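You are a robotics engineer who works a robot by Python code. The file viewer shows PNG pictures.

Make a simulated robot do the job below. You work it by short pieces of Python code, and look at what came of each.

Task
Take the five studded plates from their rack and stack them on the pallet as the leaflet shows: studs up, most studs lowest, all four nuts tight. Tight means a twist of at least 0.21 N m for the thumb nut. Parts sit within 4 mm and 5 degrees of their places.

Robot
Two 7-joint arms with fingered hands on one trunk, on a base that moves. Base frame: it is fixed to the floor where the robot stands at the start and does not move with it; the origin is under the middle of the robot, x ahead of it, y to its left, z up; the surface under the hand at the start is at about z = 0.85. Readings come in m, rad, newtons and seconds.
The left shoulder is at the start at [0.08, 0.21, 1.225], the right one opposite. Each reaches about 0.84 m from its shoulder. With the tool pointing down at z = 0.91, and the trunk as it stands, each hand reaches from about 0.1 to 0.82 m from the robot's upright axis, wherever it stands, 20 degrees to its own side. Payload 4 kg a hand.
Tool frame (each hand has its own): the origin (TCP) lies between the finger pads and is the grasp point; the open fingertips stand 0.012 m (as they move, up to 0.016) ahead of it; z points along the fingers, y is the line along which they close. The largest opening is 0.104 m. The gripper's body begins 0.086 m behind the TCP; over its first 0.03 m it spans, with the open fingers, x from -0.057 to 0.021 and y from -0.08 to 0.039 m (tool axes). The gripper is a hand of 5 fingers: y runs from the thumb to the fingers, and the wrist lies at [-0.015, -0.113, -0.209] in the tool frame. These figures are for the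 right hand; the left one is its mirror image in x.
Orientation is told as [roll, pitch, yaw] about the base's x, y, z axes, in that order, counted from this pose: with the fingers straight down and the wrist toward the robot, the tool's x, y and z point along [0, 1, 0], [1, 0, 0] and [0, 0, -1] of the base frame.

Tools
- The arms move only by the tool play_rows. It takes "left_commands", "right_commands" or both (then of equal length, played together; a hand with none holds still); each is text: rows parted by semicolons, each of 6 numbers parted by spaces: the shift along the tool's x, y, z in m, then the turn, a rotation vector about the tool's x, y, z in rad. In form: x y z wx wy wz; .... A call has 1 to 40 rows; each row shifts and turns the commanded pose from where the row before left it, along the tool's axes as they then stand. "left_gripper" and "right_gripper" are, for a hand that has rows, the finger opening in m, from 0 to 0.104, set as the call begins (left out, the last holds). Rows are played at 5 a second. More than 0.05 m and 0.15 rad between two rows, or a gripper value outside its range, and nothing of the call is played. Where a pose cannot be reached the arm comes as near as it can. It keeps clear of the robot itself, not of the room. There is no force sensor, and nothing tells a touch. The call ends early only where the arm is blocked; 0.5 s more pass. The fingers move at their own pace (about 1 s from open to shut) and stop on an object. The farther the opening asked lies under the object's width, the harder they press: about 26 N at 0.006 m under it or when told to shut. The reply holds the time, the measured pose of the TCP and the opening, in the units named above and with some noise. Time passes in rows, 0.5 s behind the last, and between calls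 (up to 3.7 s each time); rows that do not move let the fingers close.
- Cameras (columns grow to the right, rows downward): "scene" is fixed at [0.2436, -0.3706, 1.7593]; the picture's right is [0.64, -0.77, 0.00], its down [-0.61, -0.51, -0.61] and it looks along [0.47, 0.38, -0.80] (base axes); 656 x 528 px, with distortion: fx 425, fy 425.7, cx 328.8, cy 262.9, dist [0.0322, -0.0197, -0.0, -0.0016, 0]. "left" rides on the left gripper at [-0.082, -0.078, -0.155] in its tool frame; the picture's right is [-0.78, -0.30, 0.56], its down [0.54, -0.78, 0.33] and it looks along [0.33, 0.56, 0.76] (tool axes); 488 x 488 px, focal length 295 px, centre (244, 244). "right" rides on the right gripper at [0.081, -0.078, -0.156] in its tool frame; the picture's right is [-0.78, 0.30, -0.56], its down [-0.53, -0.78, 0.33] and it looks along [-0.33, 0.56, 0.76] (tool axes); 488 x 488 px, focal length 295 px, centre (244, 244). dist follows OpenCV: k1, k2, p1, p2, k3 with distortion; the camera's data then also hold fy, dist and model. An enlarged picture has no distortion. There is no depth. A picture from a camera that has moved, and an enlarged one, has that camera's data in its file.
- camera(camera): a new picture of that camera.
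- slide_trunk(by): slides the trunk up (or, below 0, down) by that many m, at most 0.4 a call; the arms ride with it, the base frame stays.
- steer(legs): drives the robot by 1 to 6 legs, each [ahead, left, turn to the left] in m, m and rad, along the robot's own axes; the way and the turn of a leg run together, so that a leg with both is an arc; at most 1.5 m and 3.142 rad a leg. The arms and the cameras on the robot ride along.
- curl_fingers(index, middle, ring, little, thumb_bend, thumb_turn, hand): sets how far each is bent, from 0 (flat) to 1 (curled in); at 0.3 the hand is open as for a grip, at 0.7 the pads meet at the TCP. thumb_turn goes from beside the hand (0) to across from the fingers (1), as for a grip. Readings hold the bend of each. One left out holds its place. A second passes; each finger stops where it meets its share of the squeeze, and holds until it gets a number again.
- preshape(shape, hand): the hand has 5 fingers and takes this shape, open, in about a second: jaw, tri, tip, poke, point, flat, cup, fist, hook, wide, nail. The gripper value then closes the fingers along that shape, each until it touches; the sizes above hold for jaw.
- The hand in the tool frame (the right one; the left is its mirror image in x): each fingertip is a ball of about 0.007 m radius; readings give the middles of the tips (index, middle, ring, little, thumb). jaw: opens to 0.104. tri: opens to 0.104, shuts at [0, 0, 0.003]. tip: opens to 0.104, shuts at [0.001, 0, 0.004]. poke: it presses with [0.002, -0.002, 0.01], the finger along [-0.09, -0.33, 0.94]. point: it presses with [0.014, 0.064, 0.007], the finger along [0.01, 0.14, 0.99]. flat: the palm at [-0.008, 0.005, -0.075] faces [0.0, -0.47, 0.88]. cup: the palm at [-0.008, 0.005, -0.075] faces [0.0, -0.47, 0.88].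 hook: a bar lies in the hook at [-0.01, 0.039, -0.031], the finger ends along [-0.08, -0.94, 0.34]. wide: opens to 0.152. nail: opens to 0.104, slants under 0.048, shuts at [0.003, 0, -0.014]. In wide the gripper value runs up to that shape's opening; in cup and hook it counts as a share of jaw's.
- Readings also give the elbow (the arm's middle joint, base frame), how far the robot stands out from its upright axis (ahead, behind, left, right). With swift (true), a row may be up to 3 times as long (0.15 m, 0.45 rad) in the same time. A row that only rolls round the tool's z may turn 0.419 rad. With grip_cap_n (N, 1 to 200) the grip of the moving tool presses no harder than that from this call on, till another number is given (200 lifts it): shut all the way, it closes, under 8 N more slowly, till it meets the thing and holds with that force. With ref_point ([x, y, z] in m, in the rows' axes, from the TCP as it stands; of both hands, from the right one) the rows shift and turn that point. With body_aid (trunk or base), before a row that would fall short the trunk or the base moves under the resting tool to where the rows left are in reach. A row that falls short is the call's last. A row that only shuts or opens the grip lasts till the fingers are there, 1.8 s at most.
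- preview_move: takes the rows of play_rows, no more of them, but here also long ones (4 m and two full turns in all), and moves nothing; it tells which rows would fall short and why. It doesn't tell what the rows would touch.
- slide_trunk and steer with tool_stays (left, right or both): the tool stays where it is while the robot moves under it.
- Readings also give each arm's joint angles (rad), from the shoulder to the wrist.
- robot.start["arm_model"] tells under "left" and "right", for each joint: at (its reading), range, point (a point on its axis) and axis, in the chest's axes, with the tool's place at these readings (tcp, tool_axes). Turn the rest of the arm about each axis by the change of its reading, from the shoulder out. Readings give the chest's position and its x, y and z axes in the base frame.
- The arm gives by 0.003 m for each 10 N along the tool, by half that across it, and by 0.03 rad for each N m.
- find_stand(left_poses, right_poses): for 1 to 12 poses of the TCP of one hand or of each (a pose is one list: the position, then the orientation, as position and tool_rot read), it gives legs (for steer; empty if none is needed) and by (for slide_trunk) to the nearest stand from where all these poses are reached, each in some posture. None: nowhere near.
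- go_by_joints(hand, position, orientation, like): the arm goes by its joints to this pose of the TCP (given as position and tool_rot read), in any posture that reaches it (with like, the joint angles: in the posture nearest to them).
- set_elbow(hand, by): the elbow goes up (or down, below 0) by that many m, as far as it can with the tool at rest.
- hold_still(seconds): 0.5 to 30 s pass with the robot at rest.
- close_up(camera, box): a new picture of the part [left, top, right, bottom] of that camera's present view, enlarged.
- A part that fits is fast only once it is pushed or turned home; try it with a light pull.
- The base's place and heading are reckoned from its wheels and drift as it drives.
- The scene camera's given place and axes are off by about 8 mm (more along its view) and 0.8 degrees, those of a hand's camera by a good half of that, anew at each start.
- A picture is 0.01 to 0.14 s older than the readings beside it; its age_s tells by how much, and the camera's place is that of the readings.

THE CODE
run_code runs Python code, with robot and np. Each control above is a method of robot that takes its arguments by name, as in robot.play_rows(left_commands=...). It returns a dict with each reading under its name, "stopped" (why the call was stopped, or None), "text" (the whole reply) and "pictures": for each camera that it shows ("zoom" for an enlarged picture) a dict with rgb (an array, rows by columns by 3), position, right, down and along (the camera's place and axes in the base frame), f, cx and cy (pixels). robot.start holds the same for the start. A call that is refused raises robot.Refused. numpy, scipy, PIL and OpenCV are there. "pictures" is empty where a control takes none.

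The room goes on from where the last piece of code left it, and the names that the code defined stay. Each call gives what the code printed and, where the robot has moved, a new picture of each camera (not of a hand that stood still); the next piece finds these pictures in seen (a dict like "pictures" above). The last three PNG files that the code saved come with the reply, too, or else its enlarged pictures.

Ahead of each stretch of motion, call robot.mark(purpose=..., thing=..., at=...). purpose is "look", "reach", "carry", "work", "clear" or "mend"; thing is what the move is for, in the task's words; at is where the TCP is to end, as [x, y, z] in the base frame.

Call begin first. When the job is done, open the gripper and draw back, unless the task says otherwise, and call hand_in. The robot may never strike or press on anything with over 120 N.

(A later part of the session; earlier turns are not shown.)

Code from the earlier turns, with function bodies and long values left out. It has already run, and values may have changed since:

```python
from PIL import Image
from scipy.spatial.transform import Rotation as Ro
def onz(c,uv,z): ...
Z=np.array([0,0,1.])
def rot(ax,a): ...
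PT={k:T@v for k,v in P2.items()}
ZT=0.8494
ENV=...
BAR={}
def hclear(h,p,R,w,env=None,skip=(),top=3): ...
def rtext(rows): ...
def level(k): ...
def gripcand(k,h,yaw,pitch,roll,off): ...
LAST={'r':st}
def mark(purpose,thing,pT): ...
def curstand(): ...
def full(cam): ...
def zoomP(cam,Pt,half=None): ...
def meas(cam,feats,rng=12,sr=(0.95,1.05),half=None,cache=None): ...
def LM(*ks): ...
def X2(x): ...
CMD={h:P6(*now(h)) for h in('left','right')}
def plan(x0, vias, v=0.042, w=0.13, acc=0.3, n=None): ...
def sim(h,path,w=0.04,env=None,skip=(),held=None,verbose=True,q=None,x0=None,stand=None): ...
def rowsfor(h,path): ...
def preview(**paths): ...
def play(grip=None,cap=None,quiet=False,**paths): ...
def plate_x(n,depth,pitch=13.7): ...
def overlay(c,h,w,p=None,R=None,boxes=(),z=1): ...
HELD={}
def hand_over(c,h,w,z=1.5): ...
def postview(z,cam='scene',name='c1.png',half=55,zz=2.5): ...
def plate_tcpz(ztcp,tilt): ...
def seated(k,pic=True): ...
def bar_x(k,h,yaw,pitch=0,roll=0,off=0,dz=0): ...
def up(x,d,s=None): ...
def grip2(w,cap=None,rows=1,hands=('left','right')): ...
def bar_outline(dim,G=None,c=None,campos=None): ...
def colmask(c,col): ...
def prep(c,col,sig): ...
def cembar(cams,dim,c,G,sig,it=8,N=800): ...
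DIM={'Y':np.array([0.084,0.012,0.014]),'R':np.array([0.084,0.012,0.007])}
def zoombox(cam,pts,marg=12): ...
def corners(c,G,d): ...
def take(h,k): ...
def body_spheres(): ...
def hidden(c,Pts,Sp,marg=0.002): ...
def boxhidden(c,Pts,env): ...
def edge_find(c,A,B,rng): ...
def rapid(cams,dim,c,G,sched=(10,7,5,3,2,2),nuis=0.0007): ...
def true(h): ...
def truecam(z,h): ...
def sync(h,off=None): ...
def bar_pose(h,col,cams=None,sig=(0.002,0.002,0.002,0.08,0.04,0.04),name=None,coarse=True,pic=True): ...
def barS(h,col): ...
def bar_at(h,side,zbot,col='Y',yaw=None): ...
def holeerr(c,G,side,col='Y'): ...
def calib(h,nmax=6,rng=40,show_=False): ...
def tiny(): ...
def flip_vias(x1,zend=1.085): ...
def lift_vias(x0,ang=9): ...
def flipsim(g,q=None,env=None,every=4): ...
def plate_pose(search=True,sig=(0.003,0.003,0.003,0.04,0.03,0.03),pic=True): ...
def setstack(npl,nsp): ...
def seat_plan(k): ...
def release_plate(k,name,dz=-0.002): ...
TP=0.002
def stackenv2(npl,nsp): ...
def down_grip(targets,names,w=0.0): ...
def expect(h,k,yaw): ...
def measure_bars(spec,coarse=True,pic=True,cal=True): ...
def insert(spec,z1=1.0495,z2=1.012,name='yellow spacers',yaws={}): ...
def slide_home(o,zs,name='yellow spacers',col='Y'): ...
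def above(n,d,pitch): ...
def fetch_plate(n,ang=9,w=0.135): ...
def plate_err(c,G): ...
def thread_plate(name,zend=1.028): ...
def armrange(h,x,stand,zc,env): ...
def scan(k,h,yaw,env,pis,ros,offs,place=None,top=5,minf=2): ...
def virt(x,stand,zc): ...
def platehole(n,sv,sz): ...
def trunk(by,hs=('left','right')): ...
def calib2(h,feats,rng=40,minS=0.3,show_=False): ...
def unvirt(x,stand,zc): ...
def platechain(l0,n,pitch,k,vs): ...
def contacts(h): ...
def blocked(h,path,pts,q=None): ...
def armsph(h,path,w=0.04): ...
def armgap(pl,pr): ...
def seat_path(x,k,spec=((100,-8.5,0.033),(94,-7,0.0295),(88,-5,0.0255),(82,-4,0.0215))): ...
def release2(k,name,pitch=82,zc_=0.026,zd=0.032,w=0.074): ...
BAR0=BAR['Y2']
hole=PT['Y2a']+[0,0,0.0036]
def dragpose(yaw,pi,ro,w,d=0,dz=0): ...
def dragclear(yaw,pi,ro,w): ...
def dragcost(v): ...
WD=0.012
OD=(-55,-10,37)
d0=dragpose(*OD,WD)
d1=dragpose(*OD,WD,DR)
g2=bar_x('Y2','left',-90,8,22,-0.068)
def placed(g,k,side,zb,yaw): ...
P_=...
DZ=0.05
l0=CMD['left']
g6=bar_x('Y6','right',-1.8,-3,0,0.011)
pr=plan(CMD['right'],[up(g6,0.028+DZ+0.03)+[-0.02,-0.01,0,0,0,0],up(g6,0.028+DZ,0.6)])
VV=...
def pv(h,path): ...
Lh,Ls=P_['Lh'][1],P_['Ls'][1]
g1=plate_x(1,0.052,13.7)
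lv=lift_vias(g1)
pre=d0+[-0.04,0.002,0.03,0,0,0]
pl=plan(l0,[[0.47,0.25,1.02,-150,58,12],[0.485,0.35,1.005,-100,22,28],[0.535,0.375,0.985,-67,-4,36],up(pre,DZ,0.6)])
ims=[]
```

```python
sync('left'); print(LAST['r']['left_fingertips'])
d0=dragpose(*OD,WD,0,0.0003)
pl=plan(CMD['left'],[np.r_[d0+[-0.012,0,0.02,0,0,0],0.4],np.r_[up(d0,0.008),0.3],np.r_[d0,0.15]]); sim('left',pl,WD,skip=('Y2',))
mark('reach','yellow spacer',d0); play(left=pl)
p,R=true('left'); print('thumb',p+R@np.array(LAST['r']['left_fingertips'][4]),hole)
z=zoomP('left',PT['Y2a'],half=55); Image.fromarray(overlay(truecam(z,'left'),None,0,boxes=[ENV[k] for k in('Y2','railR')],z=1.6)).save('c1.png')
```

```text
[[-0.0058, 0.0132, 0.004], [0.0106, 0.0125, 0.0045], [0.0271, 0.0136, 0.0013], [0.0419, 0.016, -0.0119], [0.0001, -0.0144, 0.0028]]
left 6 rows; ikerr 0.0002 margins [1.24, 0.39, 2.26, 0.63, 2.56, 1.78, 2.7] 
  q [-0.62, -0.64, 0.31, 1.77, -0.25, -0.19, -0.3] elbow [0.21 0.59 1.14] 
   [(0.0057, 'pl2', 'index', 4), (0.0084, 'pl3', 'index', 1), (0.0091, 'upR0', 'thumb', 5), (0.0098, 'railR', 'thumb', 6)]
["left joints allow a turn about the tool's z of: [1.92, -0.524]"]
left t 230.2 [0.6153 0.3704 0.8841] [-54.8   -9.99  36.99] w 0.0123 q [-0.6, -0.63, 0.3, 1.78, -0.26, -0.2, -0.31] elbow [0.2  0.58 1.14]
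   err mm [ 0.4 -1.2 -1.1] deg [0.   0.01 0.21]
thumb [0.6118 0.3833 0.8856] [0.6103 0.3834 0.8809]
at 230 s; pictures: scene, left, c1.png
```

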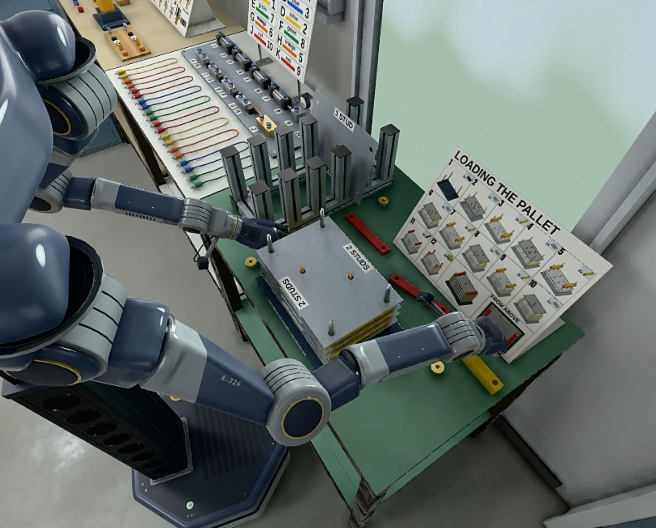

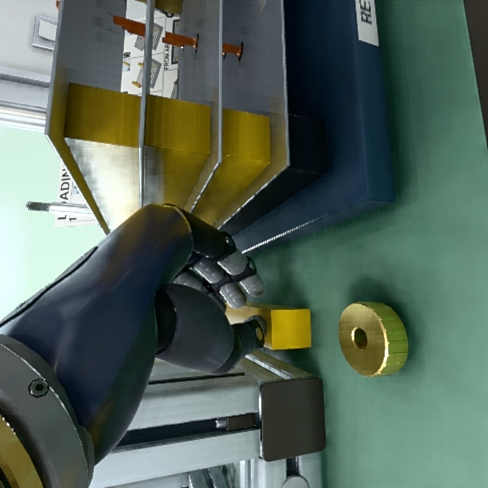

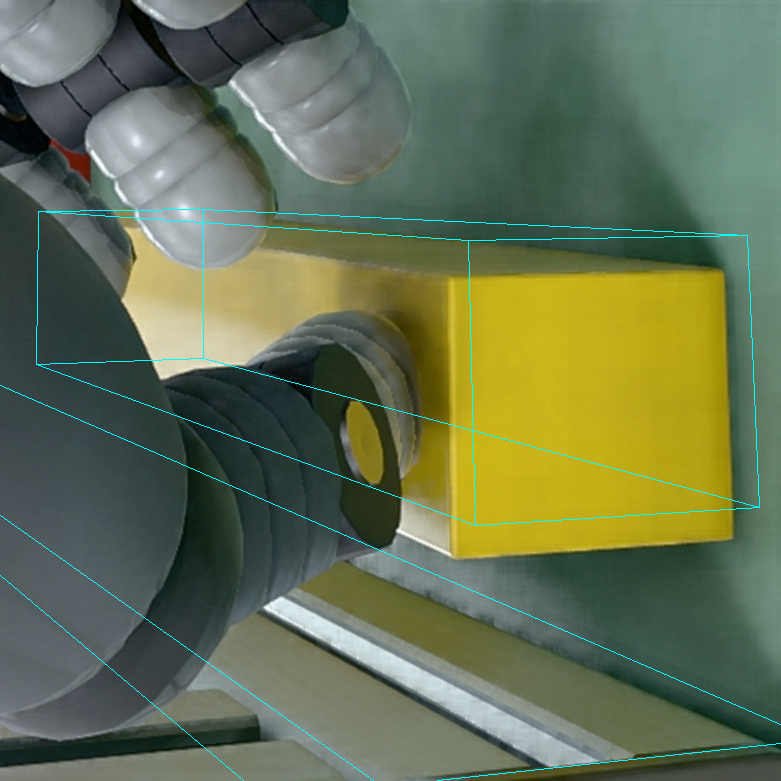

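```python
r=LAST['r']; print(r['left_fingertips'],r['left_bend'])
calib2('left',LM('N1'))
p,R=true('left'); print(p,'thumb',p+R@np.array(r['left_fingertips'][4]))
ims=[]
for P0 in([0.53,0.3095,0.93],[0.5963,0.40,0.868]):
    z=zoomP('left',np.array(P0),half=80); ims.append(overlay(truecam(z,'left'),None,0,boxes=[ENV[k] for k in('pl1','pl2','pallet','Y2','railR')],z=1.5))
Image.fromarray(np.hstack(ims)).save('c1.png')
z=truecam(zoomP('left',PT['Y2a'],half=55),'left')
c2,G2,ex,info=rapid([prep(z,'Y',1.0)],DIM['Y'],BAR0[0]+[0.003,0.0015,0],rot(Z,np.radians(-1))@np.eye(3)); print(c2-BAR0[0],Ro.from_matrix(G2).as_euler('ZYX',degrees=True).round(2),info)
```

```text
[[-0.0058, 0.0132, 0.004], [0.0106, 0.0125, 0.0045], [0.0271, 0.0136, 0.0013], [0.0419, 0.016, -0.0119], [0.0032, -0.013, 0.0019]] [0.66, 0.66, 0.65, 0.65, 0.65, 1.0]
left off [ 1.7 -0.8  0.3] [0.   0.01 0.  ] {'N1': 0.0}
[0.617  0.3696 0.8844] thumb [0.6139 0.3827 0.883 ]
[ 0.0047  0.0012 -0.0011] [-1.08 -0.32  0.03] {'n': [30], 'med': 0.05, 'out': 0, 'sd': [0.91, 0.73, 1.19, 0.22, 0.51, 0.14]}
at 230 s; pictures: c1.png
```

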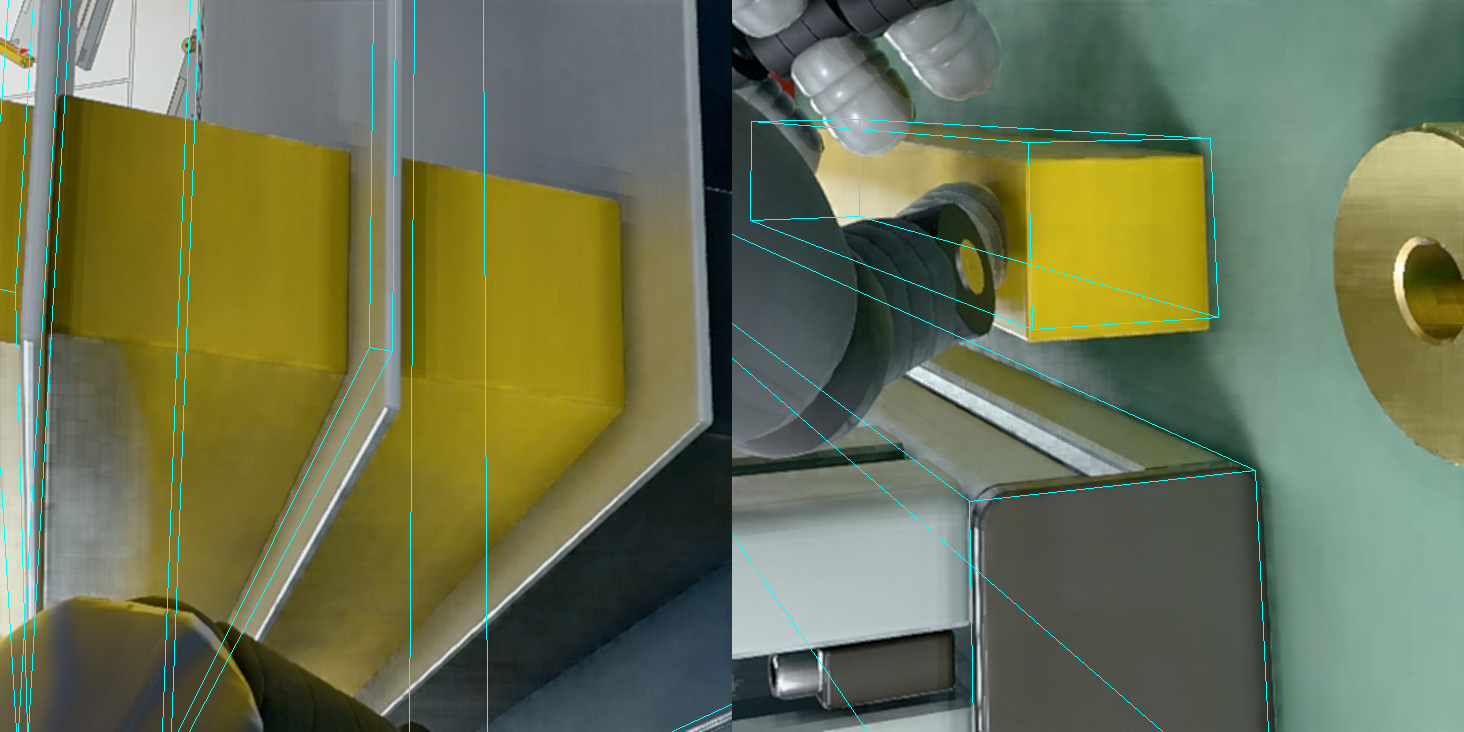

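```python
x=CMD['left'].copy(); xe=x+[-0.045,0.0,0,0,0,0]
pl=plan(x,[np.r_[xe,0.2]]); print(len(pl))
mark('work','yellow spacer',xe); play(left=pl)
print(LAST['r']['left_fingertips'])
calib2('left',LM('N1'))
z=truecam(zoomP('left',PT['Y2a']-[0.045,0,0.01],half=70),'left')
c2,G2,s_=cembar([prep(z,'Y',3.0)],DIM['Y'],BAR0[0]+[-0.04,0.0012,0],np.eye(3),(0.003,0.002,0.0005,0.003,0.003,0.02))
c2,G2,ex,info=rapid([prep(z,'Y',1.0)],DIM['Y'],c2,G2); print(c2-BAR0[0],Ro.from_matrix(G2).as_euler('ZYX',degrees=True).round(2),info)
Image.fromarray(overlay(z,None,0,boxes=[(c2,G2,DIM['Y']),ENV['railR']],z=1.6)).save('c1.png')
```

```text
6
["left joints allow a turn about the tool's z of: [3.142, -0.524]"]
left t 231.9 [0.5728 0.3701 0.8859] [-54.77 -10.16  37.21] w 0.012 q [-0.38, -0.73, 0.12, 1.82, -0.36, -0.11, -0.32] elbow [0.16 0.57 1.16]
   err mm [ 2.9 -1.5  0.7] deg [ 0.01 -0.24  0.13]
[[-0.0058, 0.0132, 0.004], [0.0106, 0.0125, 0.0045], [0.0271, 0.0136, 0.0013], [0.0419, 0.016, -0.0119], [0.0007, -0.0139, 0.0033]]
left off [0.6 0.8 0.2] [ 0.  0. -0.] {'N1': 0.0}
[-0.0389  0.0037  0.0035] [ 1.   -3.11  1.14] {'n': [43], 'med': 0.31, 'out': 9, 'sd': [1.05, 0.72, 1.47, 0.24, 0.69, 0.12]}
at 232 s; pictures: scene, left, c1.png
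```

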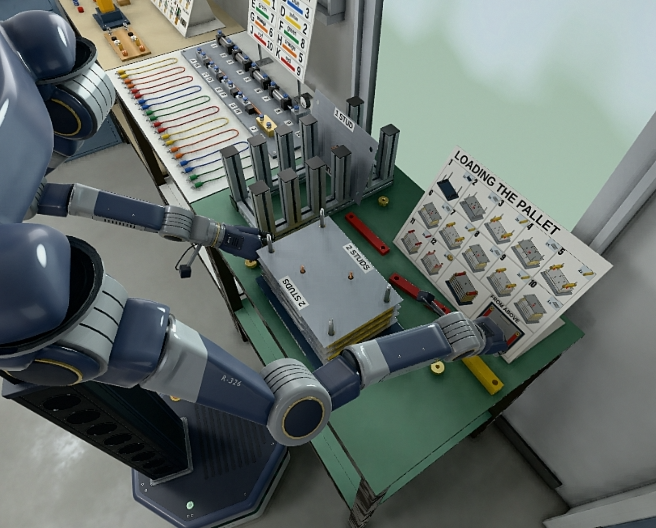

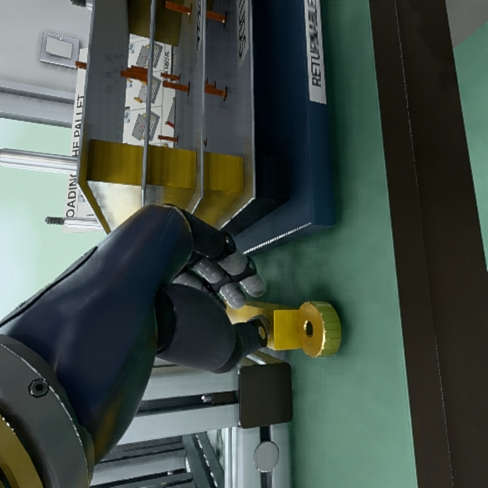

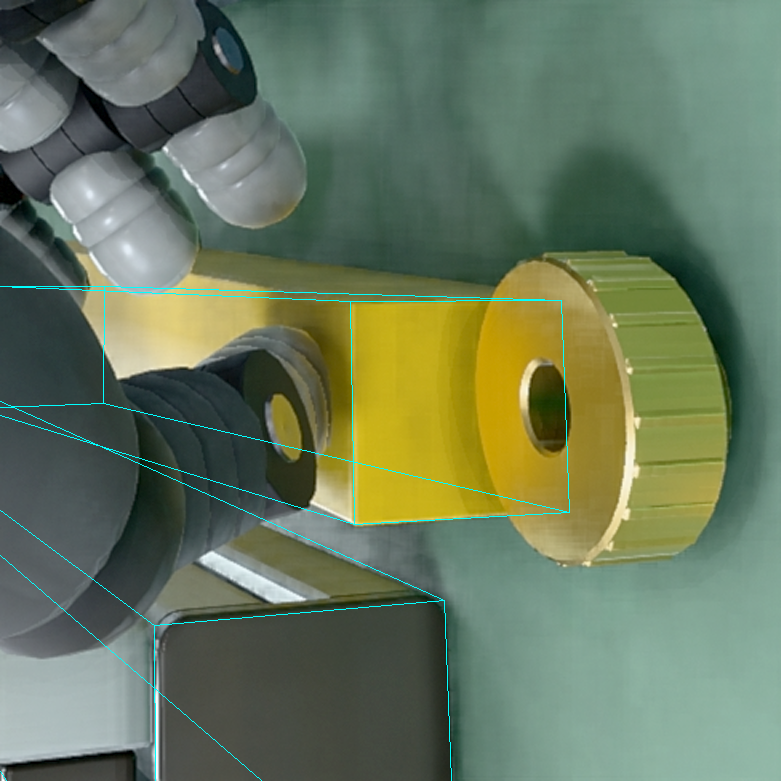

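```python
a=onz(z,np.array([352,302])/1.6-0.5,0.8774); b=onz(z,np.array([355,524])/1.6-0.5,0.8774); d=onz(z,np.array([200,270])/1.6-0.5,0.8774); e=onz(z,np.array([205,250])/1.6-0.5,ZT); f=onz(z,np.array([490,287])/1.6-0.5,ZT)
print(a,b,d,e,f)
ang=np.arctan2((e-f)[1],(e-f)[0]); print(np.degrees(ang))
ne=(a+b)/2; Gb=rot(Z,ang); BAR['Y2']=(np.r_[(ne+Gb[:,0]*0.084)[:2],0.8634],Gb,BAR0[2]); ENV['Y2']=BAR['Y2']; print(BAR['Y2'][0])
PT['Y2a']=np.r_[(ne+Gb[:,0]*0.014)[:2],0.8774]; PT['Y2b']=np.r_[(ne+Gb[:,0]*0.154)[:2],0.8774]
for k in('pl0','pl1','pl2','pl3'): B=ENV[k]; ENV[k]=(B[0],B[1],B[2]+[0.002,0.003,0])
for pi,ro,off in((8,22,-0.068),(8,25,-0.070),(6,25,-0.070),(4,25,-0.070),(6,28,-0.068),(4,20,-0.07)):
    g=bar_x('Y2','left',-90+np.degrees(ang),pi,ro,off); print(pi,ro,off,g.round(4),hclear('left',*X2(g),0.036,skip=('table','Y2')),(gripcand('Y2','left',-90,pi,ro,off)[2]*1000).round(0))
```

```text
[0.5536 0.3732 0.8774] [0.5543 0.3968 0.8774] [0.6052 0.3707 0.8774] [0.6836 0.369  0.8494] [0.5733 0.3727 0.8494]
-1.910593187437874
[0.6379 0.3822 0.8634]
8 22 -0.068 [  0.5699   0.3844   0.8686 -91.9106   8.      22.    ] [(0.0105, 'pl0', 'middle'), (0.0113, 'railR', 'thumb'), (0.0115, 'N1', 'index')] [11. 17. 27. 46. 19.]
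8 25 -0.07 [  0.5679   0.3845   0.8687 -91.9106   8.      25.    ] [(0.0101, 'N1', 'index'), (0.0106, 'pl0', 'middle'), (0.0133, 'railR', 'thumb')] [11. 18. 29. 47. 19.]
6 25 -0.07 [  0.5679   0.3845   0.8687 -91.9106   6.      25.    ] [(0.0098, 'N1', 'index'), (0.0117, 'pl0', 'middle'), (0.0129, 'railR', 'thumb')] [11. 19. 29. 48. 19.]
4 25 -0.07 [  0.5679   0.3845   0.8682 -91.9106   4.      25.    ] [(0.0095, 'N1', 'index'), (0.0126, 'railR', 'thumb'), (0.0129, 'pl0', 'middle')] [11. 19. 29. 48. 17.]
6 28 -0.068 [  0.5699   0.3844   0.8685 -91.9106   6.      28.    ] [(0.011, 'railR', 'thumb'), (0.0114, 'N1', 'index'), (0.0117, 'pl0', 'middle')] [11. 19. 30. 50. 18.]
4 20 -0.07 [  0.5679   0.3845   0.8685 -91.9106   4.      20.    ] [(0.0093, 'N1', 'index'), (0.0108, 'upR0', 'palm'), (0.0127, 'railR', 'thumb')] [12. 18. 27. 46. 18.]
at 232 s; pictures: none, as the robot has not moved
```

```python
gb=bar_x('Y2','left',-91.9,7,24,-0.068); g2=gb.copy(); g2[3]=-95; print(g2,hclear('left',*X2(g2),0.038,skip=('table','Y2')),hclear('left',*X2(g2),0.038,{'Y2':ENV['Y2']}))
sync('left'); x=CMD['left'].copy()
xa=x+[-0.002,0.001,0.012,0,0,0]; pa=plan(x,[np.r_[xa,0.4]])
pb=plan(xa,[np.r_[0.567,0.381,0.902,-75,-1,30],np.r_[up(g2,0.030),0.6]])
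sim('left',pa,WD); sim('left',pb,0.038,x0=xa); sim('left',plan(pb[-1],[g2]),0.038,x0=pb[-1],skip=('table',))
preview(left=list(pa)+list(pb)+[g2])
```

```text
[  0.5699   0.3844   0.8687 -95.       7.      24.    ] [(0.0096, 'railR', 'thumb'), (0.0107, 'N1', 'index'), (0.0112, 'pl0', 'middle')] [(0.0062, 'Y2', 'index')]
left 2 rows; ikerr 0.0001 margins [1.46, 0.4, 2.43, 0.7, 2.52, 1.87, 2.68] 
  q [-0.41, -0.75, 0.14, 1.87, -0.34, -0.14, -0.32] elbow [0.16 0.58 1.17] 
   [(0.0027, 'pl2', 'index', 1), (0.003, 'Y2', 'thumb', 1), (0.0084, 'pl1', 'index', 1), (0.0148, 'sp1L', 'index', 1)]
left 10 rows; ikerr 0.0001 margins [0.26, 0.0, 1.95, 0.63, 2.35, 1.7, 2.52] 
  q [-1.61, -1.15, 0.61, 1.9, 0.51, -0.31, -0.48] elbow [0.41 0.71 1.27] 
   [(0.0043, 'pl2', 'index', 1), (0.0078, 'pl1', 'index', 1), (0.0079, 'Y2', 'thumb', 1), (0.0121, 'railR', 'thumb', 10)]
left 3 rows; ikerr 0.0002 margins [0.24, 0.0, 1.97, 0.68, 2.42, 1.72, 2.6] 
  q [-1.63, -1.1, 0.57, 1.8, 0.42, -0.25, -0.4] elbow [0.41 0.71 1.25] 
   [(0.0062, 'Y2', 'index', 2), (0.0096, 'railR', 'thumb', 2), (0.0107, 'N1', 'index', 3), (0.0112, 'pl0', 'middle', 3)]
preview: every row is in reach
at 232 s; pictures: scene
```

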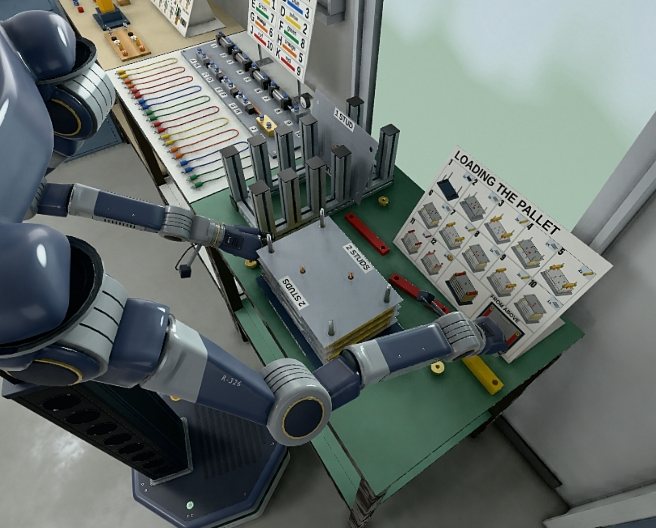

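```python
xa=x+[-0.002,0.004,0.013,0,0,0]; pa=plan(x,[np.r_[x+[0,0.0005,0.006,0,0,0],0.3],np.r_[xa,0.4]])
pb=plan(xa,[np.r_[0.567,0.384,0.903,-75,-1,30],np.r_[up(g2,0.030),0.6]],w=0.12)
mark('reach','yellow spacer',g2); play(left=pa,quiet=True); play(left=pb,grip={'left':0.038})
calib2('left',LM('N1'),show_=True)
z=truecam(zoomP('left',PT['Y2a'],half=90),'left'); Image.fromarray(overlay(z,'left',0,*true('left'),boxes=[ENV['Y2'],ENV['railR']],z=1.6)).save('c1.png')
print(true('left')[0],g2)
```

```text
["left joints allow a turn about the tool's z of: [3.142, -0.524]"]
["left joints allow a turn about the tool's z of: [0.0, -1.396]"]
left t 235.4 [0.5664 0.3843 0.8942] [-94.31   6.57  23.64] w 0.0371 q [-1.61, -1.15, 0.59, 1.9, 0.41, -0.29, -0.37] elbow [0.41 0.72 1.27]
   err mm [-3.5 -0.1 -4.5] deg [-0.36  0.39  0.51]
left off [ 2.9 -1.   0.4] [-0.  0.  0.] {'N1': 0.0}
[0.5694 0.3833 0.8946] [  0.5699   0.3844   0.8687 -95.       7.      24.    ]
at 235 s; pictures: scene, left, sh.png, c1.png
```

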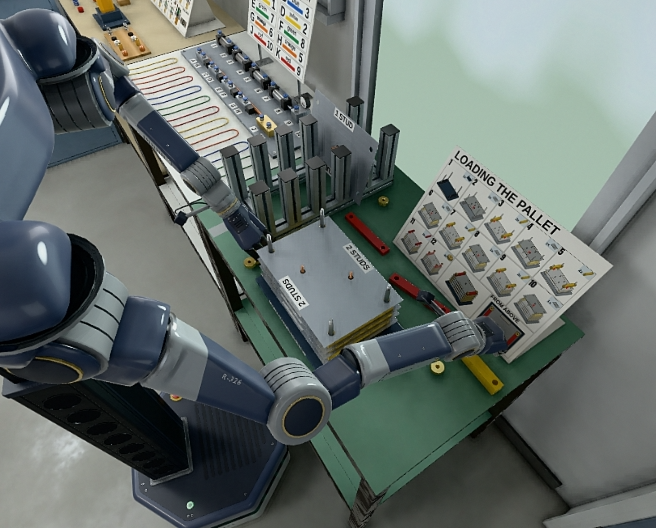

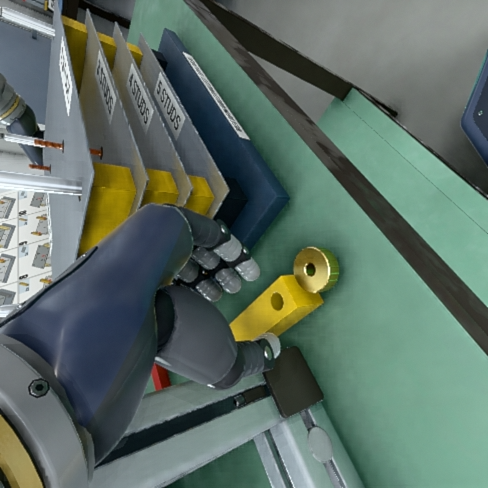

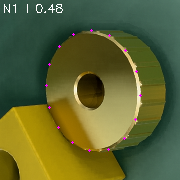

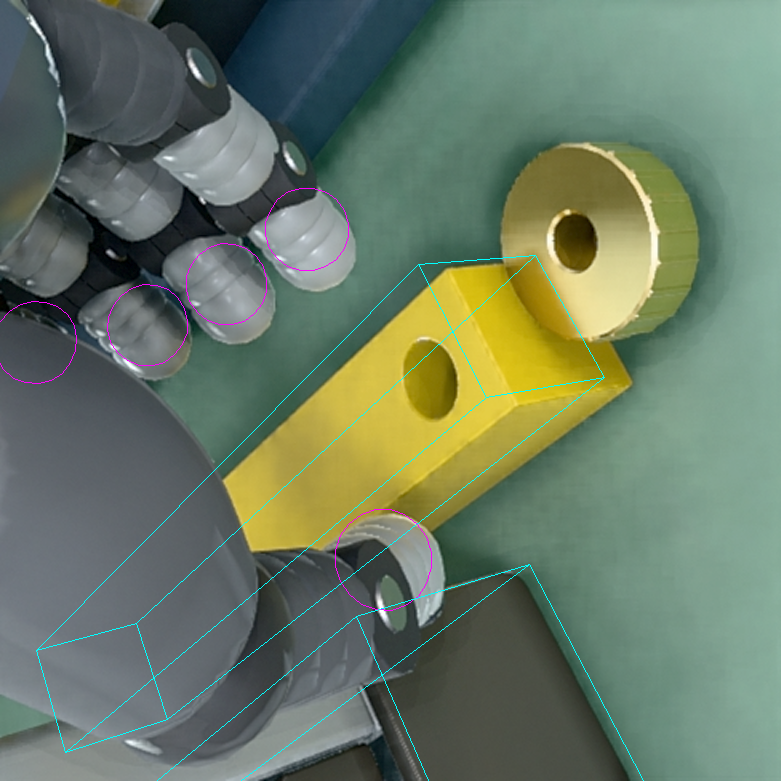

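```python
a=onz(z,np.array([448,269])/1.6-0.5,0.8774); b=onz(z,np.array([517,405])/1.6-0.5,0.8774); d=onz(z,np.array([228,480])/1.6-0.5,0.8774); e=onz(z,np.array([631,383])/1.6-0.5,ZT); f=onz(z,np.array([440,528])/1.6-0.5,ZT)
print(a,b,d,e,f,onz(z,np.array([522,576])/1.6-0.5,0.8894))
ang=np.arctan2((d-a)[1],(d-a)[0]); print(np.degrees(ang),np.degrees(np.arctan2((f-e)[1],(f-e)[0])))
ne=(a+b)/2; Gb=rot(Z,ang); BAR['Y2']=(np.r_[(ne+Gb[:,0]*0.084)[:2],0.8634],Gb,BAR0[2]); ENV['Y2']=BAR['Y2']; print(BAR['Y2'][0])
gb=bar_x('Y2','left',-90+np.degrees(ang),7,24,-0.065); g2=gb.copy(); g2[3]=-94.5; print(g2,hclear('left',*X2(g2),0.037,skip=('table','Y2')),hclear('left',*X2(g2),0.037,{'Y2':ENV['Y2']}))
sync('left'); Lh=placed(g2,'Y2','L',1.062,-94); Ls=placed(g2,'Y2','L',level(3)+TP,-94)
for zup in(1.42,1.455):
    U=lambda x:up(np.array(x,float),curstand()[1]-zup)
    ch=[g2,U(up(g2,0.15)),U(up(Lh,0.01)+[0,0.05,0,0,0,0]),U(Lh),U(Ls),U(up(Lh,0.01))]
    pv('left',ch)
    ch+=[U([0.66,0.38,1.13,-55,10,12]),U([0.8,0.48,1.17,-20,13,3]),U(above(1,0.14,13.7)),U(g1),U(lv[1][:6])]+[U(x) for x in flip_vias(lv[-1])]+[U([0.583,0.17,1.04,-183,82,-4])]
    pv('left',ch)
tiny()
```

```text
[0.5485 0.3773 0.8774] [0.5497 0.4009 0.8774] [0.6231 0.3741 0.8774] [0.5504 0.4005 0.8494] [0.6053 0.3986 0.8494] [0.5532 0.4234 0.8894]
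-2.438408503141925 -2.015707542320644
[0.633  0.3856 0.8634]
[  0.5681   0.3883   0.8687 -94.5      7.      24.    ] [(0.0067, 'N1', 'index'), (0.0114, 'railR', 'thumb'), (0.0124, 'railF', 'thumb')] [(0.0057, 'Y2', 'index')]
6 every row is in reach
16 every row is in reach
6 every row is in reach
16 every row is in reach
at 235 s; pictures: scene, none.png
```

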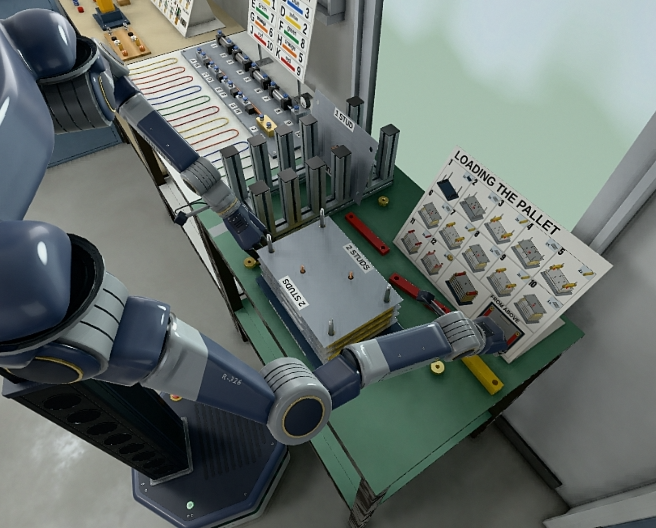

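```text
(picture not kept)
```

```python
print(g6,hclear('right',*X2(g6),0.04,skip=('table','Y6')))
down_grip({'left':g2,'right':g6},'yellow spacers')
expect('left','Y2',-4); expect('right','Y6',4.5)
z=truecam(zoomP('left',ne+[0.02,0,0],half=90),'left'); p,R=true('left'); c0,G0=HELD['left']
Image.fromarray(overlay(z,None,0,boxes=[(p+R@c0,R@G0,DIM['Y']),ENV['railR']],z=1.6)).save('c1.png')
```

```text
[ 0.8233 -0.1176  0.8678 -1.8    -3.      0.    ] [(0.0171, 'N4', 'thumb'), (0.0361, 'leaflet', 'middle'), (0.0448, 'pl3', 'cam')]
["left joints allow a turn about the tool's z of: [2.269, -1.396]", "right joints allow a turn about the tool's z of: [0.0, 0.0]"]
left t 238.3 [0.5654 0.3895 0.868 ] [-95.05   7.08  23.79] w 0.0159 q [-1.58, -1.1, 0.56, 1.82, 0.46, -0.26, -0.48] elbow [0.4  0.71 1.25]
   tips [[-0.0061, 0.0161, 0.0036], [0.011, 0.0147, 0.0037], [0.0281, 0.0154, -0.0003], [0.0417, 0.0124, -0.0118], [-0.0006, -0.0179, 0.003]]
right t 238.3 [ 0.8231 -0.1178  0.8667] [-1.55 -2.92 -0.11] w 0.0203 q [0.23, 0.87, -0.71, 0.39, 0.81, -0.52, -0.36] elbow [ 0.42 -0.08  1.17]
   tips [[0.0059, 0.0169, 0.0043], [-0.0111, 0.0146, 0.0032], [-0.0286, 0.0151, 0.0004], [-0.0431, 0.0139, -0.0124], [0.0015, -0.0175, 0.0024]]
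at 238 s; pictures: scene, right, left, c1.png
```

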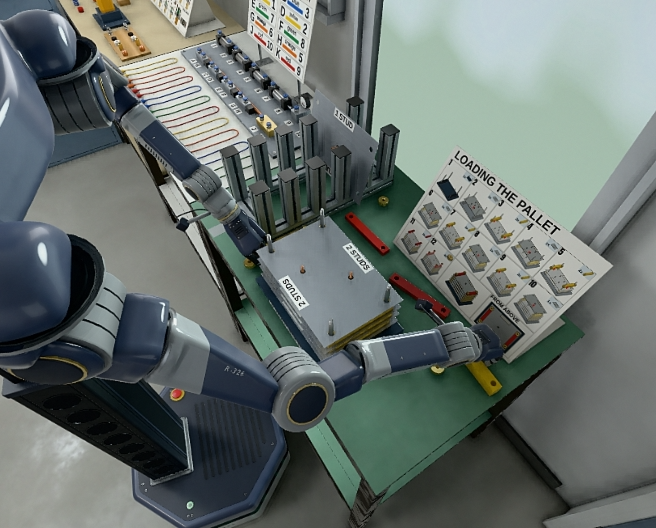

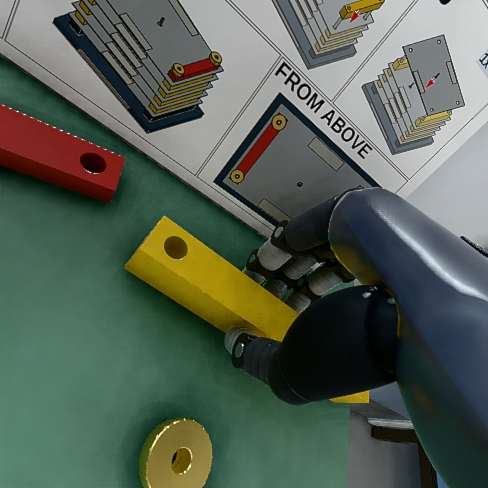

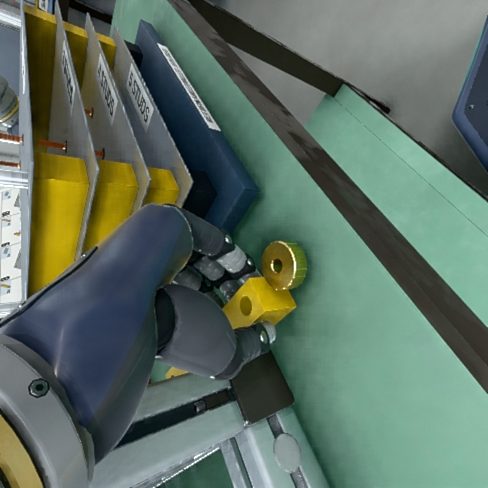

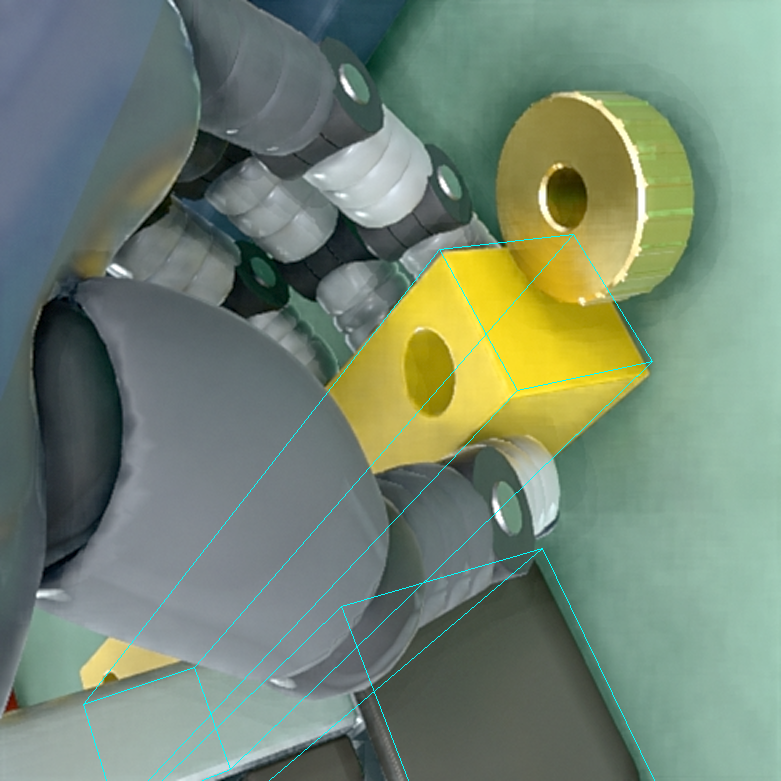

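```python
mark('carry','yellow spacers',Lh)
trunk(1.445-curstand()[1])
HELD['left']=(lambda p,R,c,G:(R.T@(c+[0,0,0.0725]-p),R.T@G))(*true('left'),BAR['Y2'][0],rot(Z,np.radians(1.5))@BAR['Y2'][1])
c,G=bar_pose('left','Y',cams=('left','scene'),coarse=True,sig=(0.002,0.002,0.005,0.03,0.1,0.05)); contacts('left')
c,G=bar_pose('right','Y',cams=('right','scene'),coarse=True)
```

```text
trunk 1.3722 -> 1.4439
left t 239.7 [0.5645 0.3882 0.9409] [-95.02   7.06  23.5 ] w 0.0145 q [-1.58, -1.09, 0.57, 1.82, 0.47, -0.26, -0.49] elbow [0.4  0.71 1.32]
right t 239.7 [ 0.8242 -0.1178  0.9394] [-1.55 -2.92 -0.11] w 0.0163 q [0.23, 0.87, -0.72, 0.4, 0.82, -0.52, -0.36] elbow [ 0.42 -0.08  1.24]
left bar [0.631  0.3958 0.9259] ypr [2.33 7.54 1.8 ] in hand [51.2 -9.2 40.5] [ -4.1  -31.48  -4.94] {'n': [54, 75], 'med': 0.28, 'out': 12, 'sd': [0.37, 0.49, 0.62, 0.34, 0.25, 0.23]} ex [[1.3, -0.0, 0.6], [-0.0, 0.0, -0.0]]
index [-69.6 -21.   -0.6]
middle [-54.8 -21.3   6.3]
ring [-43.  -20.9  20. ]
little [-36.7 -22.4  37.7]
thumb [-64.6  10.9   4.9]
[0.63, 0.63, 0.66, 0.69, 0.62, 1.0]
right bar [ 0.8227 -0.1273  0.9354] ypr [83.38  0.12 -1.67] in hand [-9.8 -1.   4.6] [ 1.25 -0.23  4.98] {'n': [82, 74], 'med': 0.23, 'out': 10, 'sd': [0.49, 0.14, 0.84, 0.29, 0.22, 0.16]} ex [[0.1, -1.5, -0.0], [-0.0, 0.0, 0.0]]
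at 240 s; pictures: scene, right, left, bleft.png, bright.png
```

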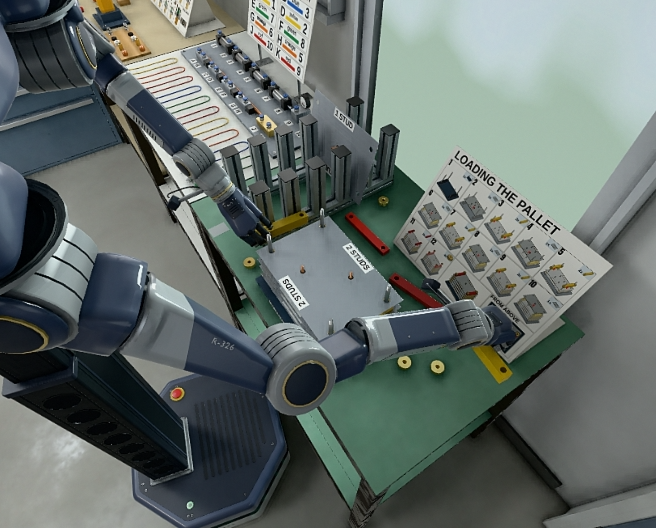

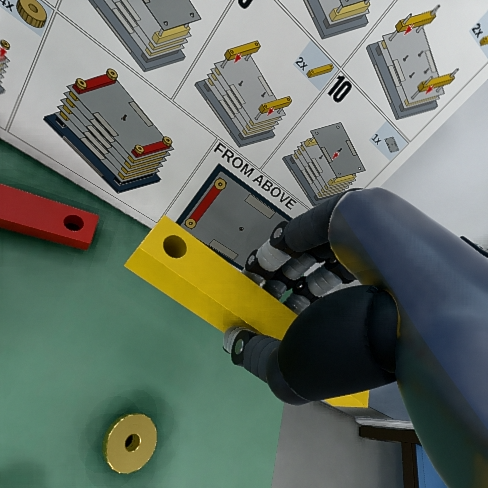

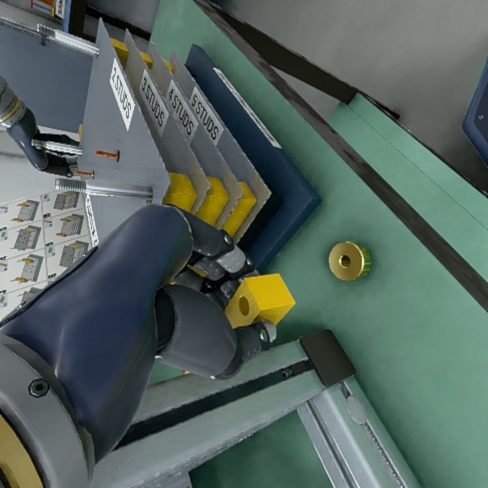

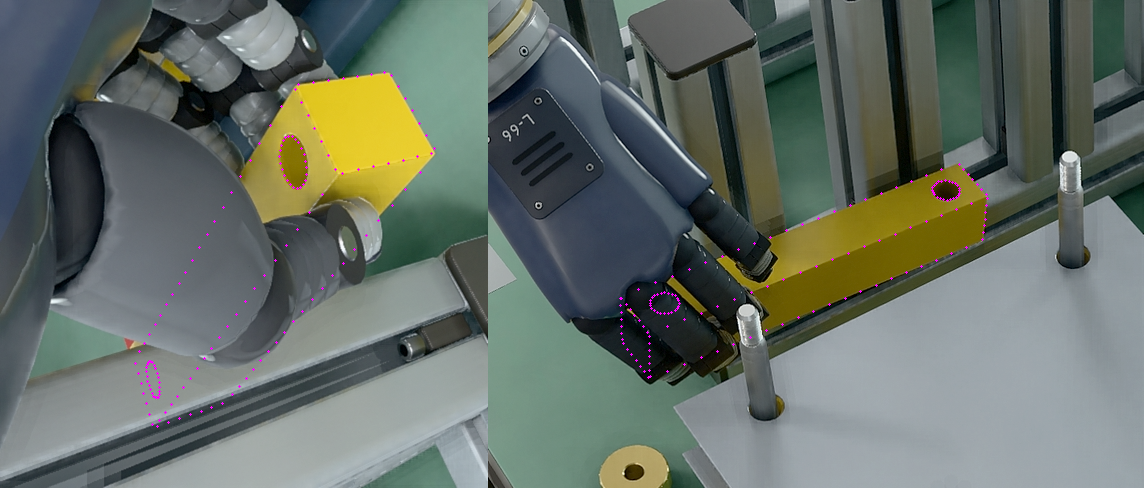

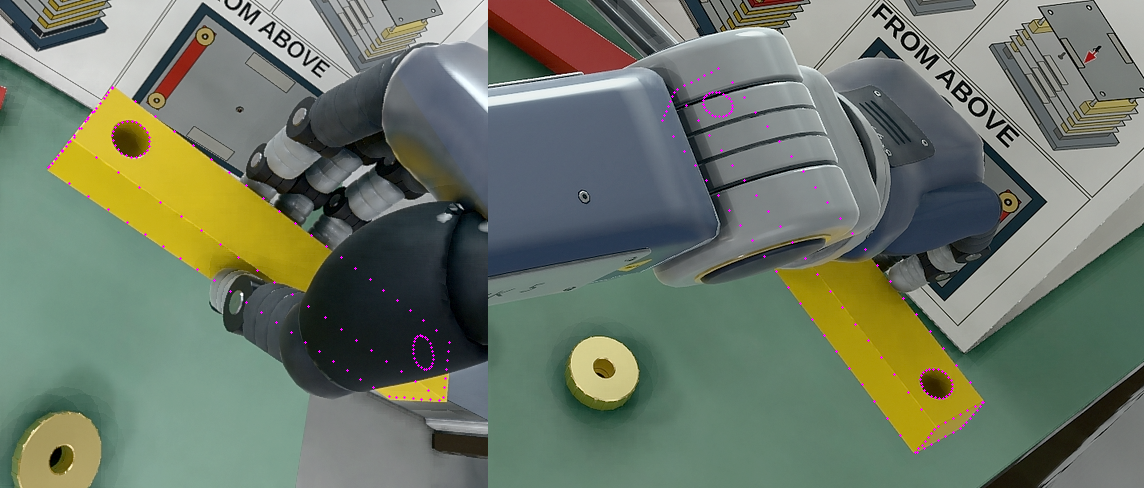

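```python
def relocate(k,cam='scene',rng=30):
    o=meas(cam,LM(k),rng=rng)[k]; p=onz(o['c'],o['uv'],PT[k][2]); print(k,((p-PT[k])*1000).round(1),round(o['s'],2)); return p
PT['N1']=relocate('N1'); ENV['N1']=(np.r_[PT['N1'][:2],ENV['N1'][0][2]],)+ENV['N1'][1:]
calib2('left',LM('N1')); calib('right')
c,G=bar_pose('left','Y',cams=('left','scene'),coarse=False,pic=False); contacts('left')
sync('left'); sync('right'); xl=CMD['left']; xr=CMD['right']
hl=bar_at('left','L',1.060); hr=bar_at('right','R',1.058); print(hl,hr)
pl=plan(xl,[np.r_[xl[:3]+[-0.003,-0.008,0.035],xl[3]-1,xl[4],xl[5]+3,0.6],np.r_[hl[0],0.372,1.06,hl[3:],0.8],np.r_[hl[0],0.335,hl[2]+0.012,hl[3:],0.7],np.r_[hl,0.3]])
pr=plan(xr,[np.r_[0.78,-0.105,1.04,15,-2,0],np.r_[0.68,-0.03,1.10,65,0,0],np.r_[up(hr,0.01),0.6],np.r_[hr,0.3]])
n=max(len(pl),len(pr))
sim('left',pl,0.022,held=barS('left','Y')); sim('right',pr,0.022,held=barS('right','Y')); print(min(armgap(pl,pr))); preview(left=pl,right=pr); tiny()
```

```text
N1 [-3.5  0.4  0. ] 0.57
left off [ 0.2 -1.5  0.1] [-0.01  0.    0.  ] {'N1': 0.0}
right off [0.5 1.8 0.2] [ 0.03 -0.03 -0.14] {'N4': 0.1, 'R2b': 0.1}
left bar [0.6294 0.3943 0.9276] ypr [1.3  6.15 1.64] in hand [53.1 -8.5 39. ] [ -4.33 -30.02  -4.05] {'n': [54, 74], 'med': 0.27, 'out': 1, 'sd': [0.35, 0.49, 0.6, 0.33, 0.24, 0.21]} ex [[0.6, -0.4, 0.1], [-0.0, 0.0, -0.0]]
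index [-70.1 -21.2  -1. ]
middle [-55.1 -21.3   5.5]
ring [-43.  -20.6  19. ]
little [-36.2 -22.1  36.5]
thumb [-65.5  10.7   4.3]
[0.63, 0.63, 0.66, 0.69, 0.62, 1.0]
[  0.5645   0.2857   1.0806 -95.7273   5.954   29.7894] [ 0.6205  0.0415  1.0766 94.9854 -1.2609  0.1721]
left 12 rows; ikerr 0.0002 margins [0.28, 0.0, 1.72, 0.27, 2.19, 1.1, 2.2] 
  q [-1.52, -0.8, 0.83, 2.24, 0.41, -0.91, -0.61] elbow [0.37 0.66 1.24] 
   [(0.0084, 'upR1', 'held', 1), (0.009, 'upR0', 'held', 1), (0.0117, 'pl3', 'middle', 2), (0.0143, 'postFL', 'held', 12)]
right 20 rows; ikerr 0.0002 margins [1.26, 1.3, 1.59, 0.39, 1.56, 0.32, 1.55] 
  q [0.55, 0.77, -0.97, 1.26, 1.29, -1.68, -1.45] elbow [ 0.36 -0.12  1.22] 
   [(0.0123, 'postFR', 'held', 20), (0.0124, 'postNR', 'held', 20), (0.0675, 'pl3', 'held', 5), (0.07, 'R2', 'held', 1)]
0.141
preview: every row is in reach
at 240 s; pictures: scene, none.png
```

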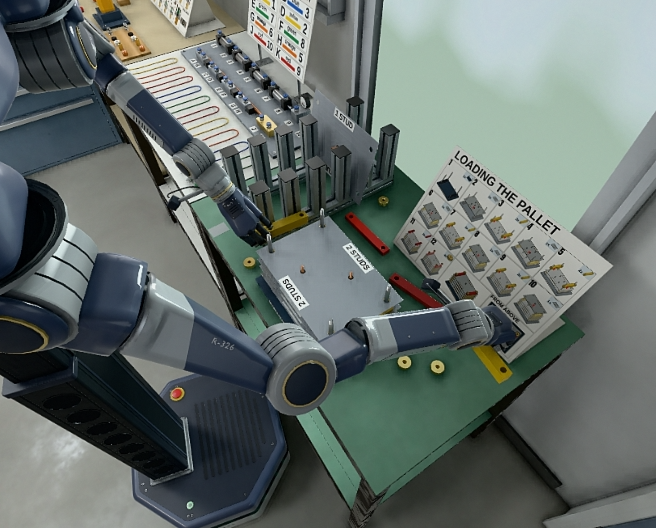

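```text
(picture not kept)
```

```python
pl=plan(xl,[np.r_[xl[:3]+[-0.003,-0.006,0.035],xl[3]-1,xl[4],xl[5]+3,0.5],np.r_[hl[0],0.374,1.065,hl[3:],0.8],np.r_[hl[0],0.335,hl[2]+0.014,hl[3:],0.7],np.r_[up(hl,0.003),0.3]],n=len(pr))
mark('carry','yellow spacers',hl); play(left=pl,right=pr)
spec={'left':('L','Y',('left','scene')),'right':('R','Y',('right','scene'))}
o=measure_bars(spec)
```

```text
["left joints allow a turn about the tool's z of: [0.698, -1.222]", "right joints allow a turn about the tool's z of: [2.967, -1.92]"]
left t 244.2 [0.5639 0.2898 1.0824] [-95.7    6.38  30.33] w 0.0145 q [-1.34, -0.69, 0.76, 2.26, 0.4, -0.97, -0.78] elbow [0.33 0.65 1.22]
   err mm [-0.6  4.1 -1.2] deg [ 0.31 -0.57  0.24]
right t 244.2 [0.619  0.04   1.0774] [95.   -1.2   0.06] w 0.0159 q [0.56, 0.76, -0.97, 1.28, 1.28, -1.69, -1.45] elbow [ 0.35 -0.12  1.22]
   err mm [-1.5 -1.5  0.8] deg [-0.05 -0.12  0.01]
left off [ 2.  -0.4  0.4] [ 0.01 -0.07 -0.02] {'R1a': 0.1}
right off [-0.5  0.6 -0.5] [ 0.01  0.05 -0.13] {'N3': 0.1, 'R2b': 0.2}
left bar [0.6301 0.2908 1.0742] ypr [-0.75  3.45  2.2 ] in hand [50.5 -3.3 40.3] [ -2.89 -34.1   -2.36] {'n': [64, 78], 'med': 0.44, 'out': 13, 'sd': [0.32, 0.45, 0.54, 0.29, 0.12, 0.1]} ex [[0.5, -0.7, -0.1], [-0.0, 0.0, 0.0]]
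L hole bottoms - post tips mm [-0.9  0.6 18.4] [-1.3 -1.2  9.8]
right bar [0.6331 0.04   1.0721] ypr [178.55   0.66   1.07] in hand [-14.5  -2.    4.7] [ 2.32 -0.77  6.32] {'n': [81, 57], 'med': 0.25, 'out': 12, 'sd': [0.28, 0.48, 0.92, 0.34, 0.2, 0.16]} ex [[-0.7, 0.0, -0.2], [0.0, -0.0, 0.0]]
R hole bottoms - post tips mm [ 3.   0.1 11.2] [ 2.8 -3.5 12.7]
at 244 s; pictures: scene, right, left, bleft.png, bright.png
```

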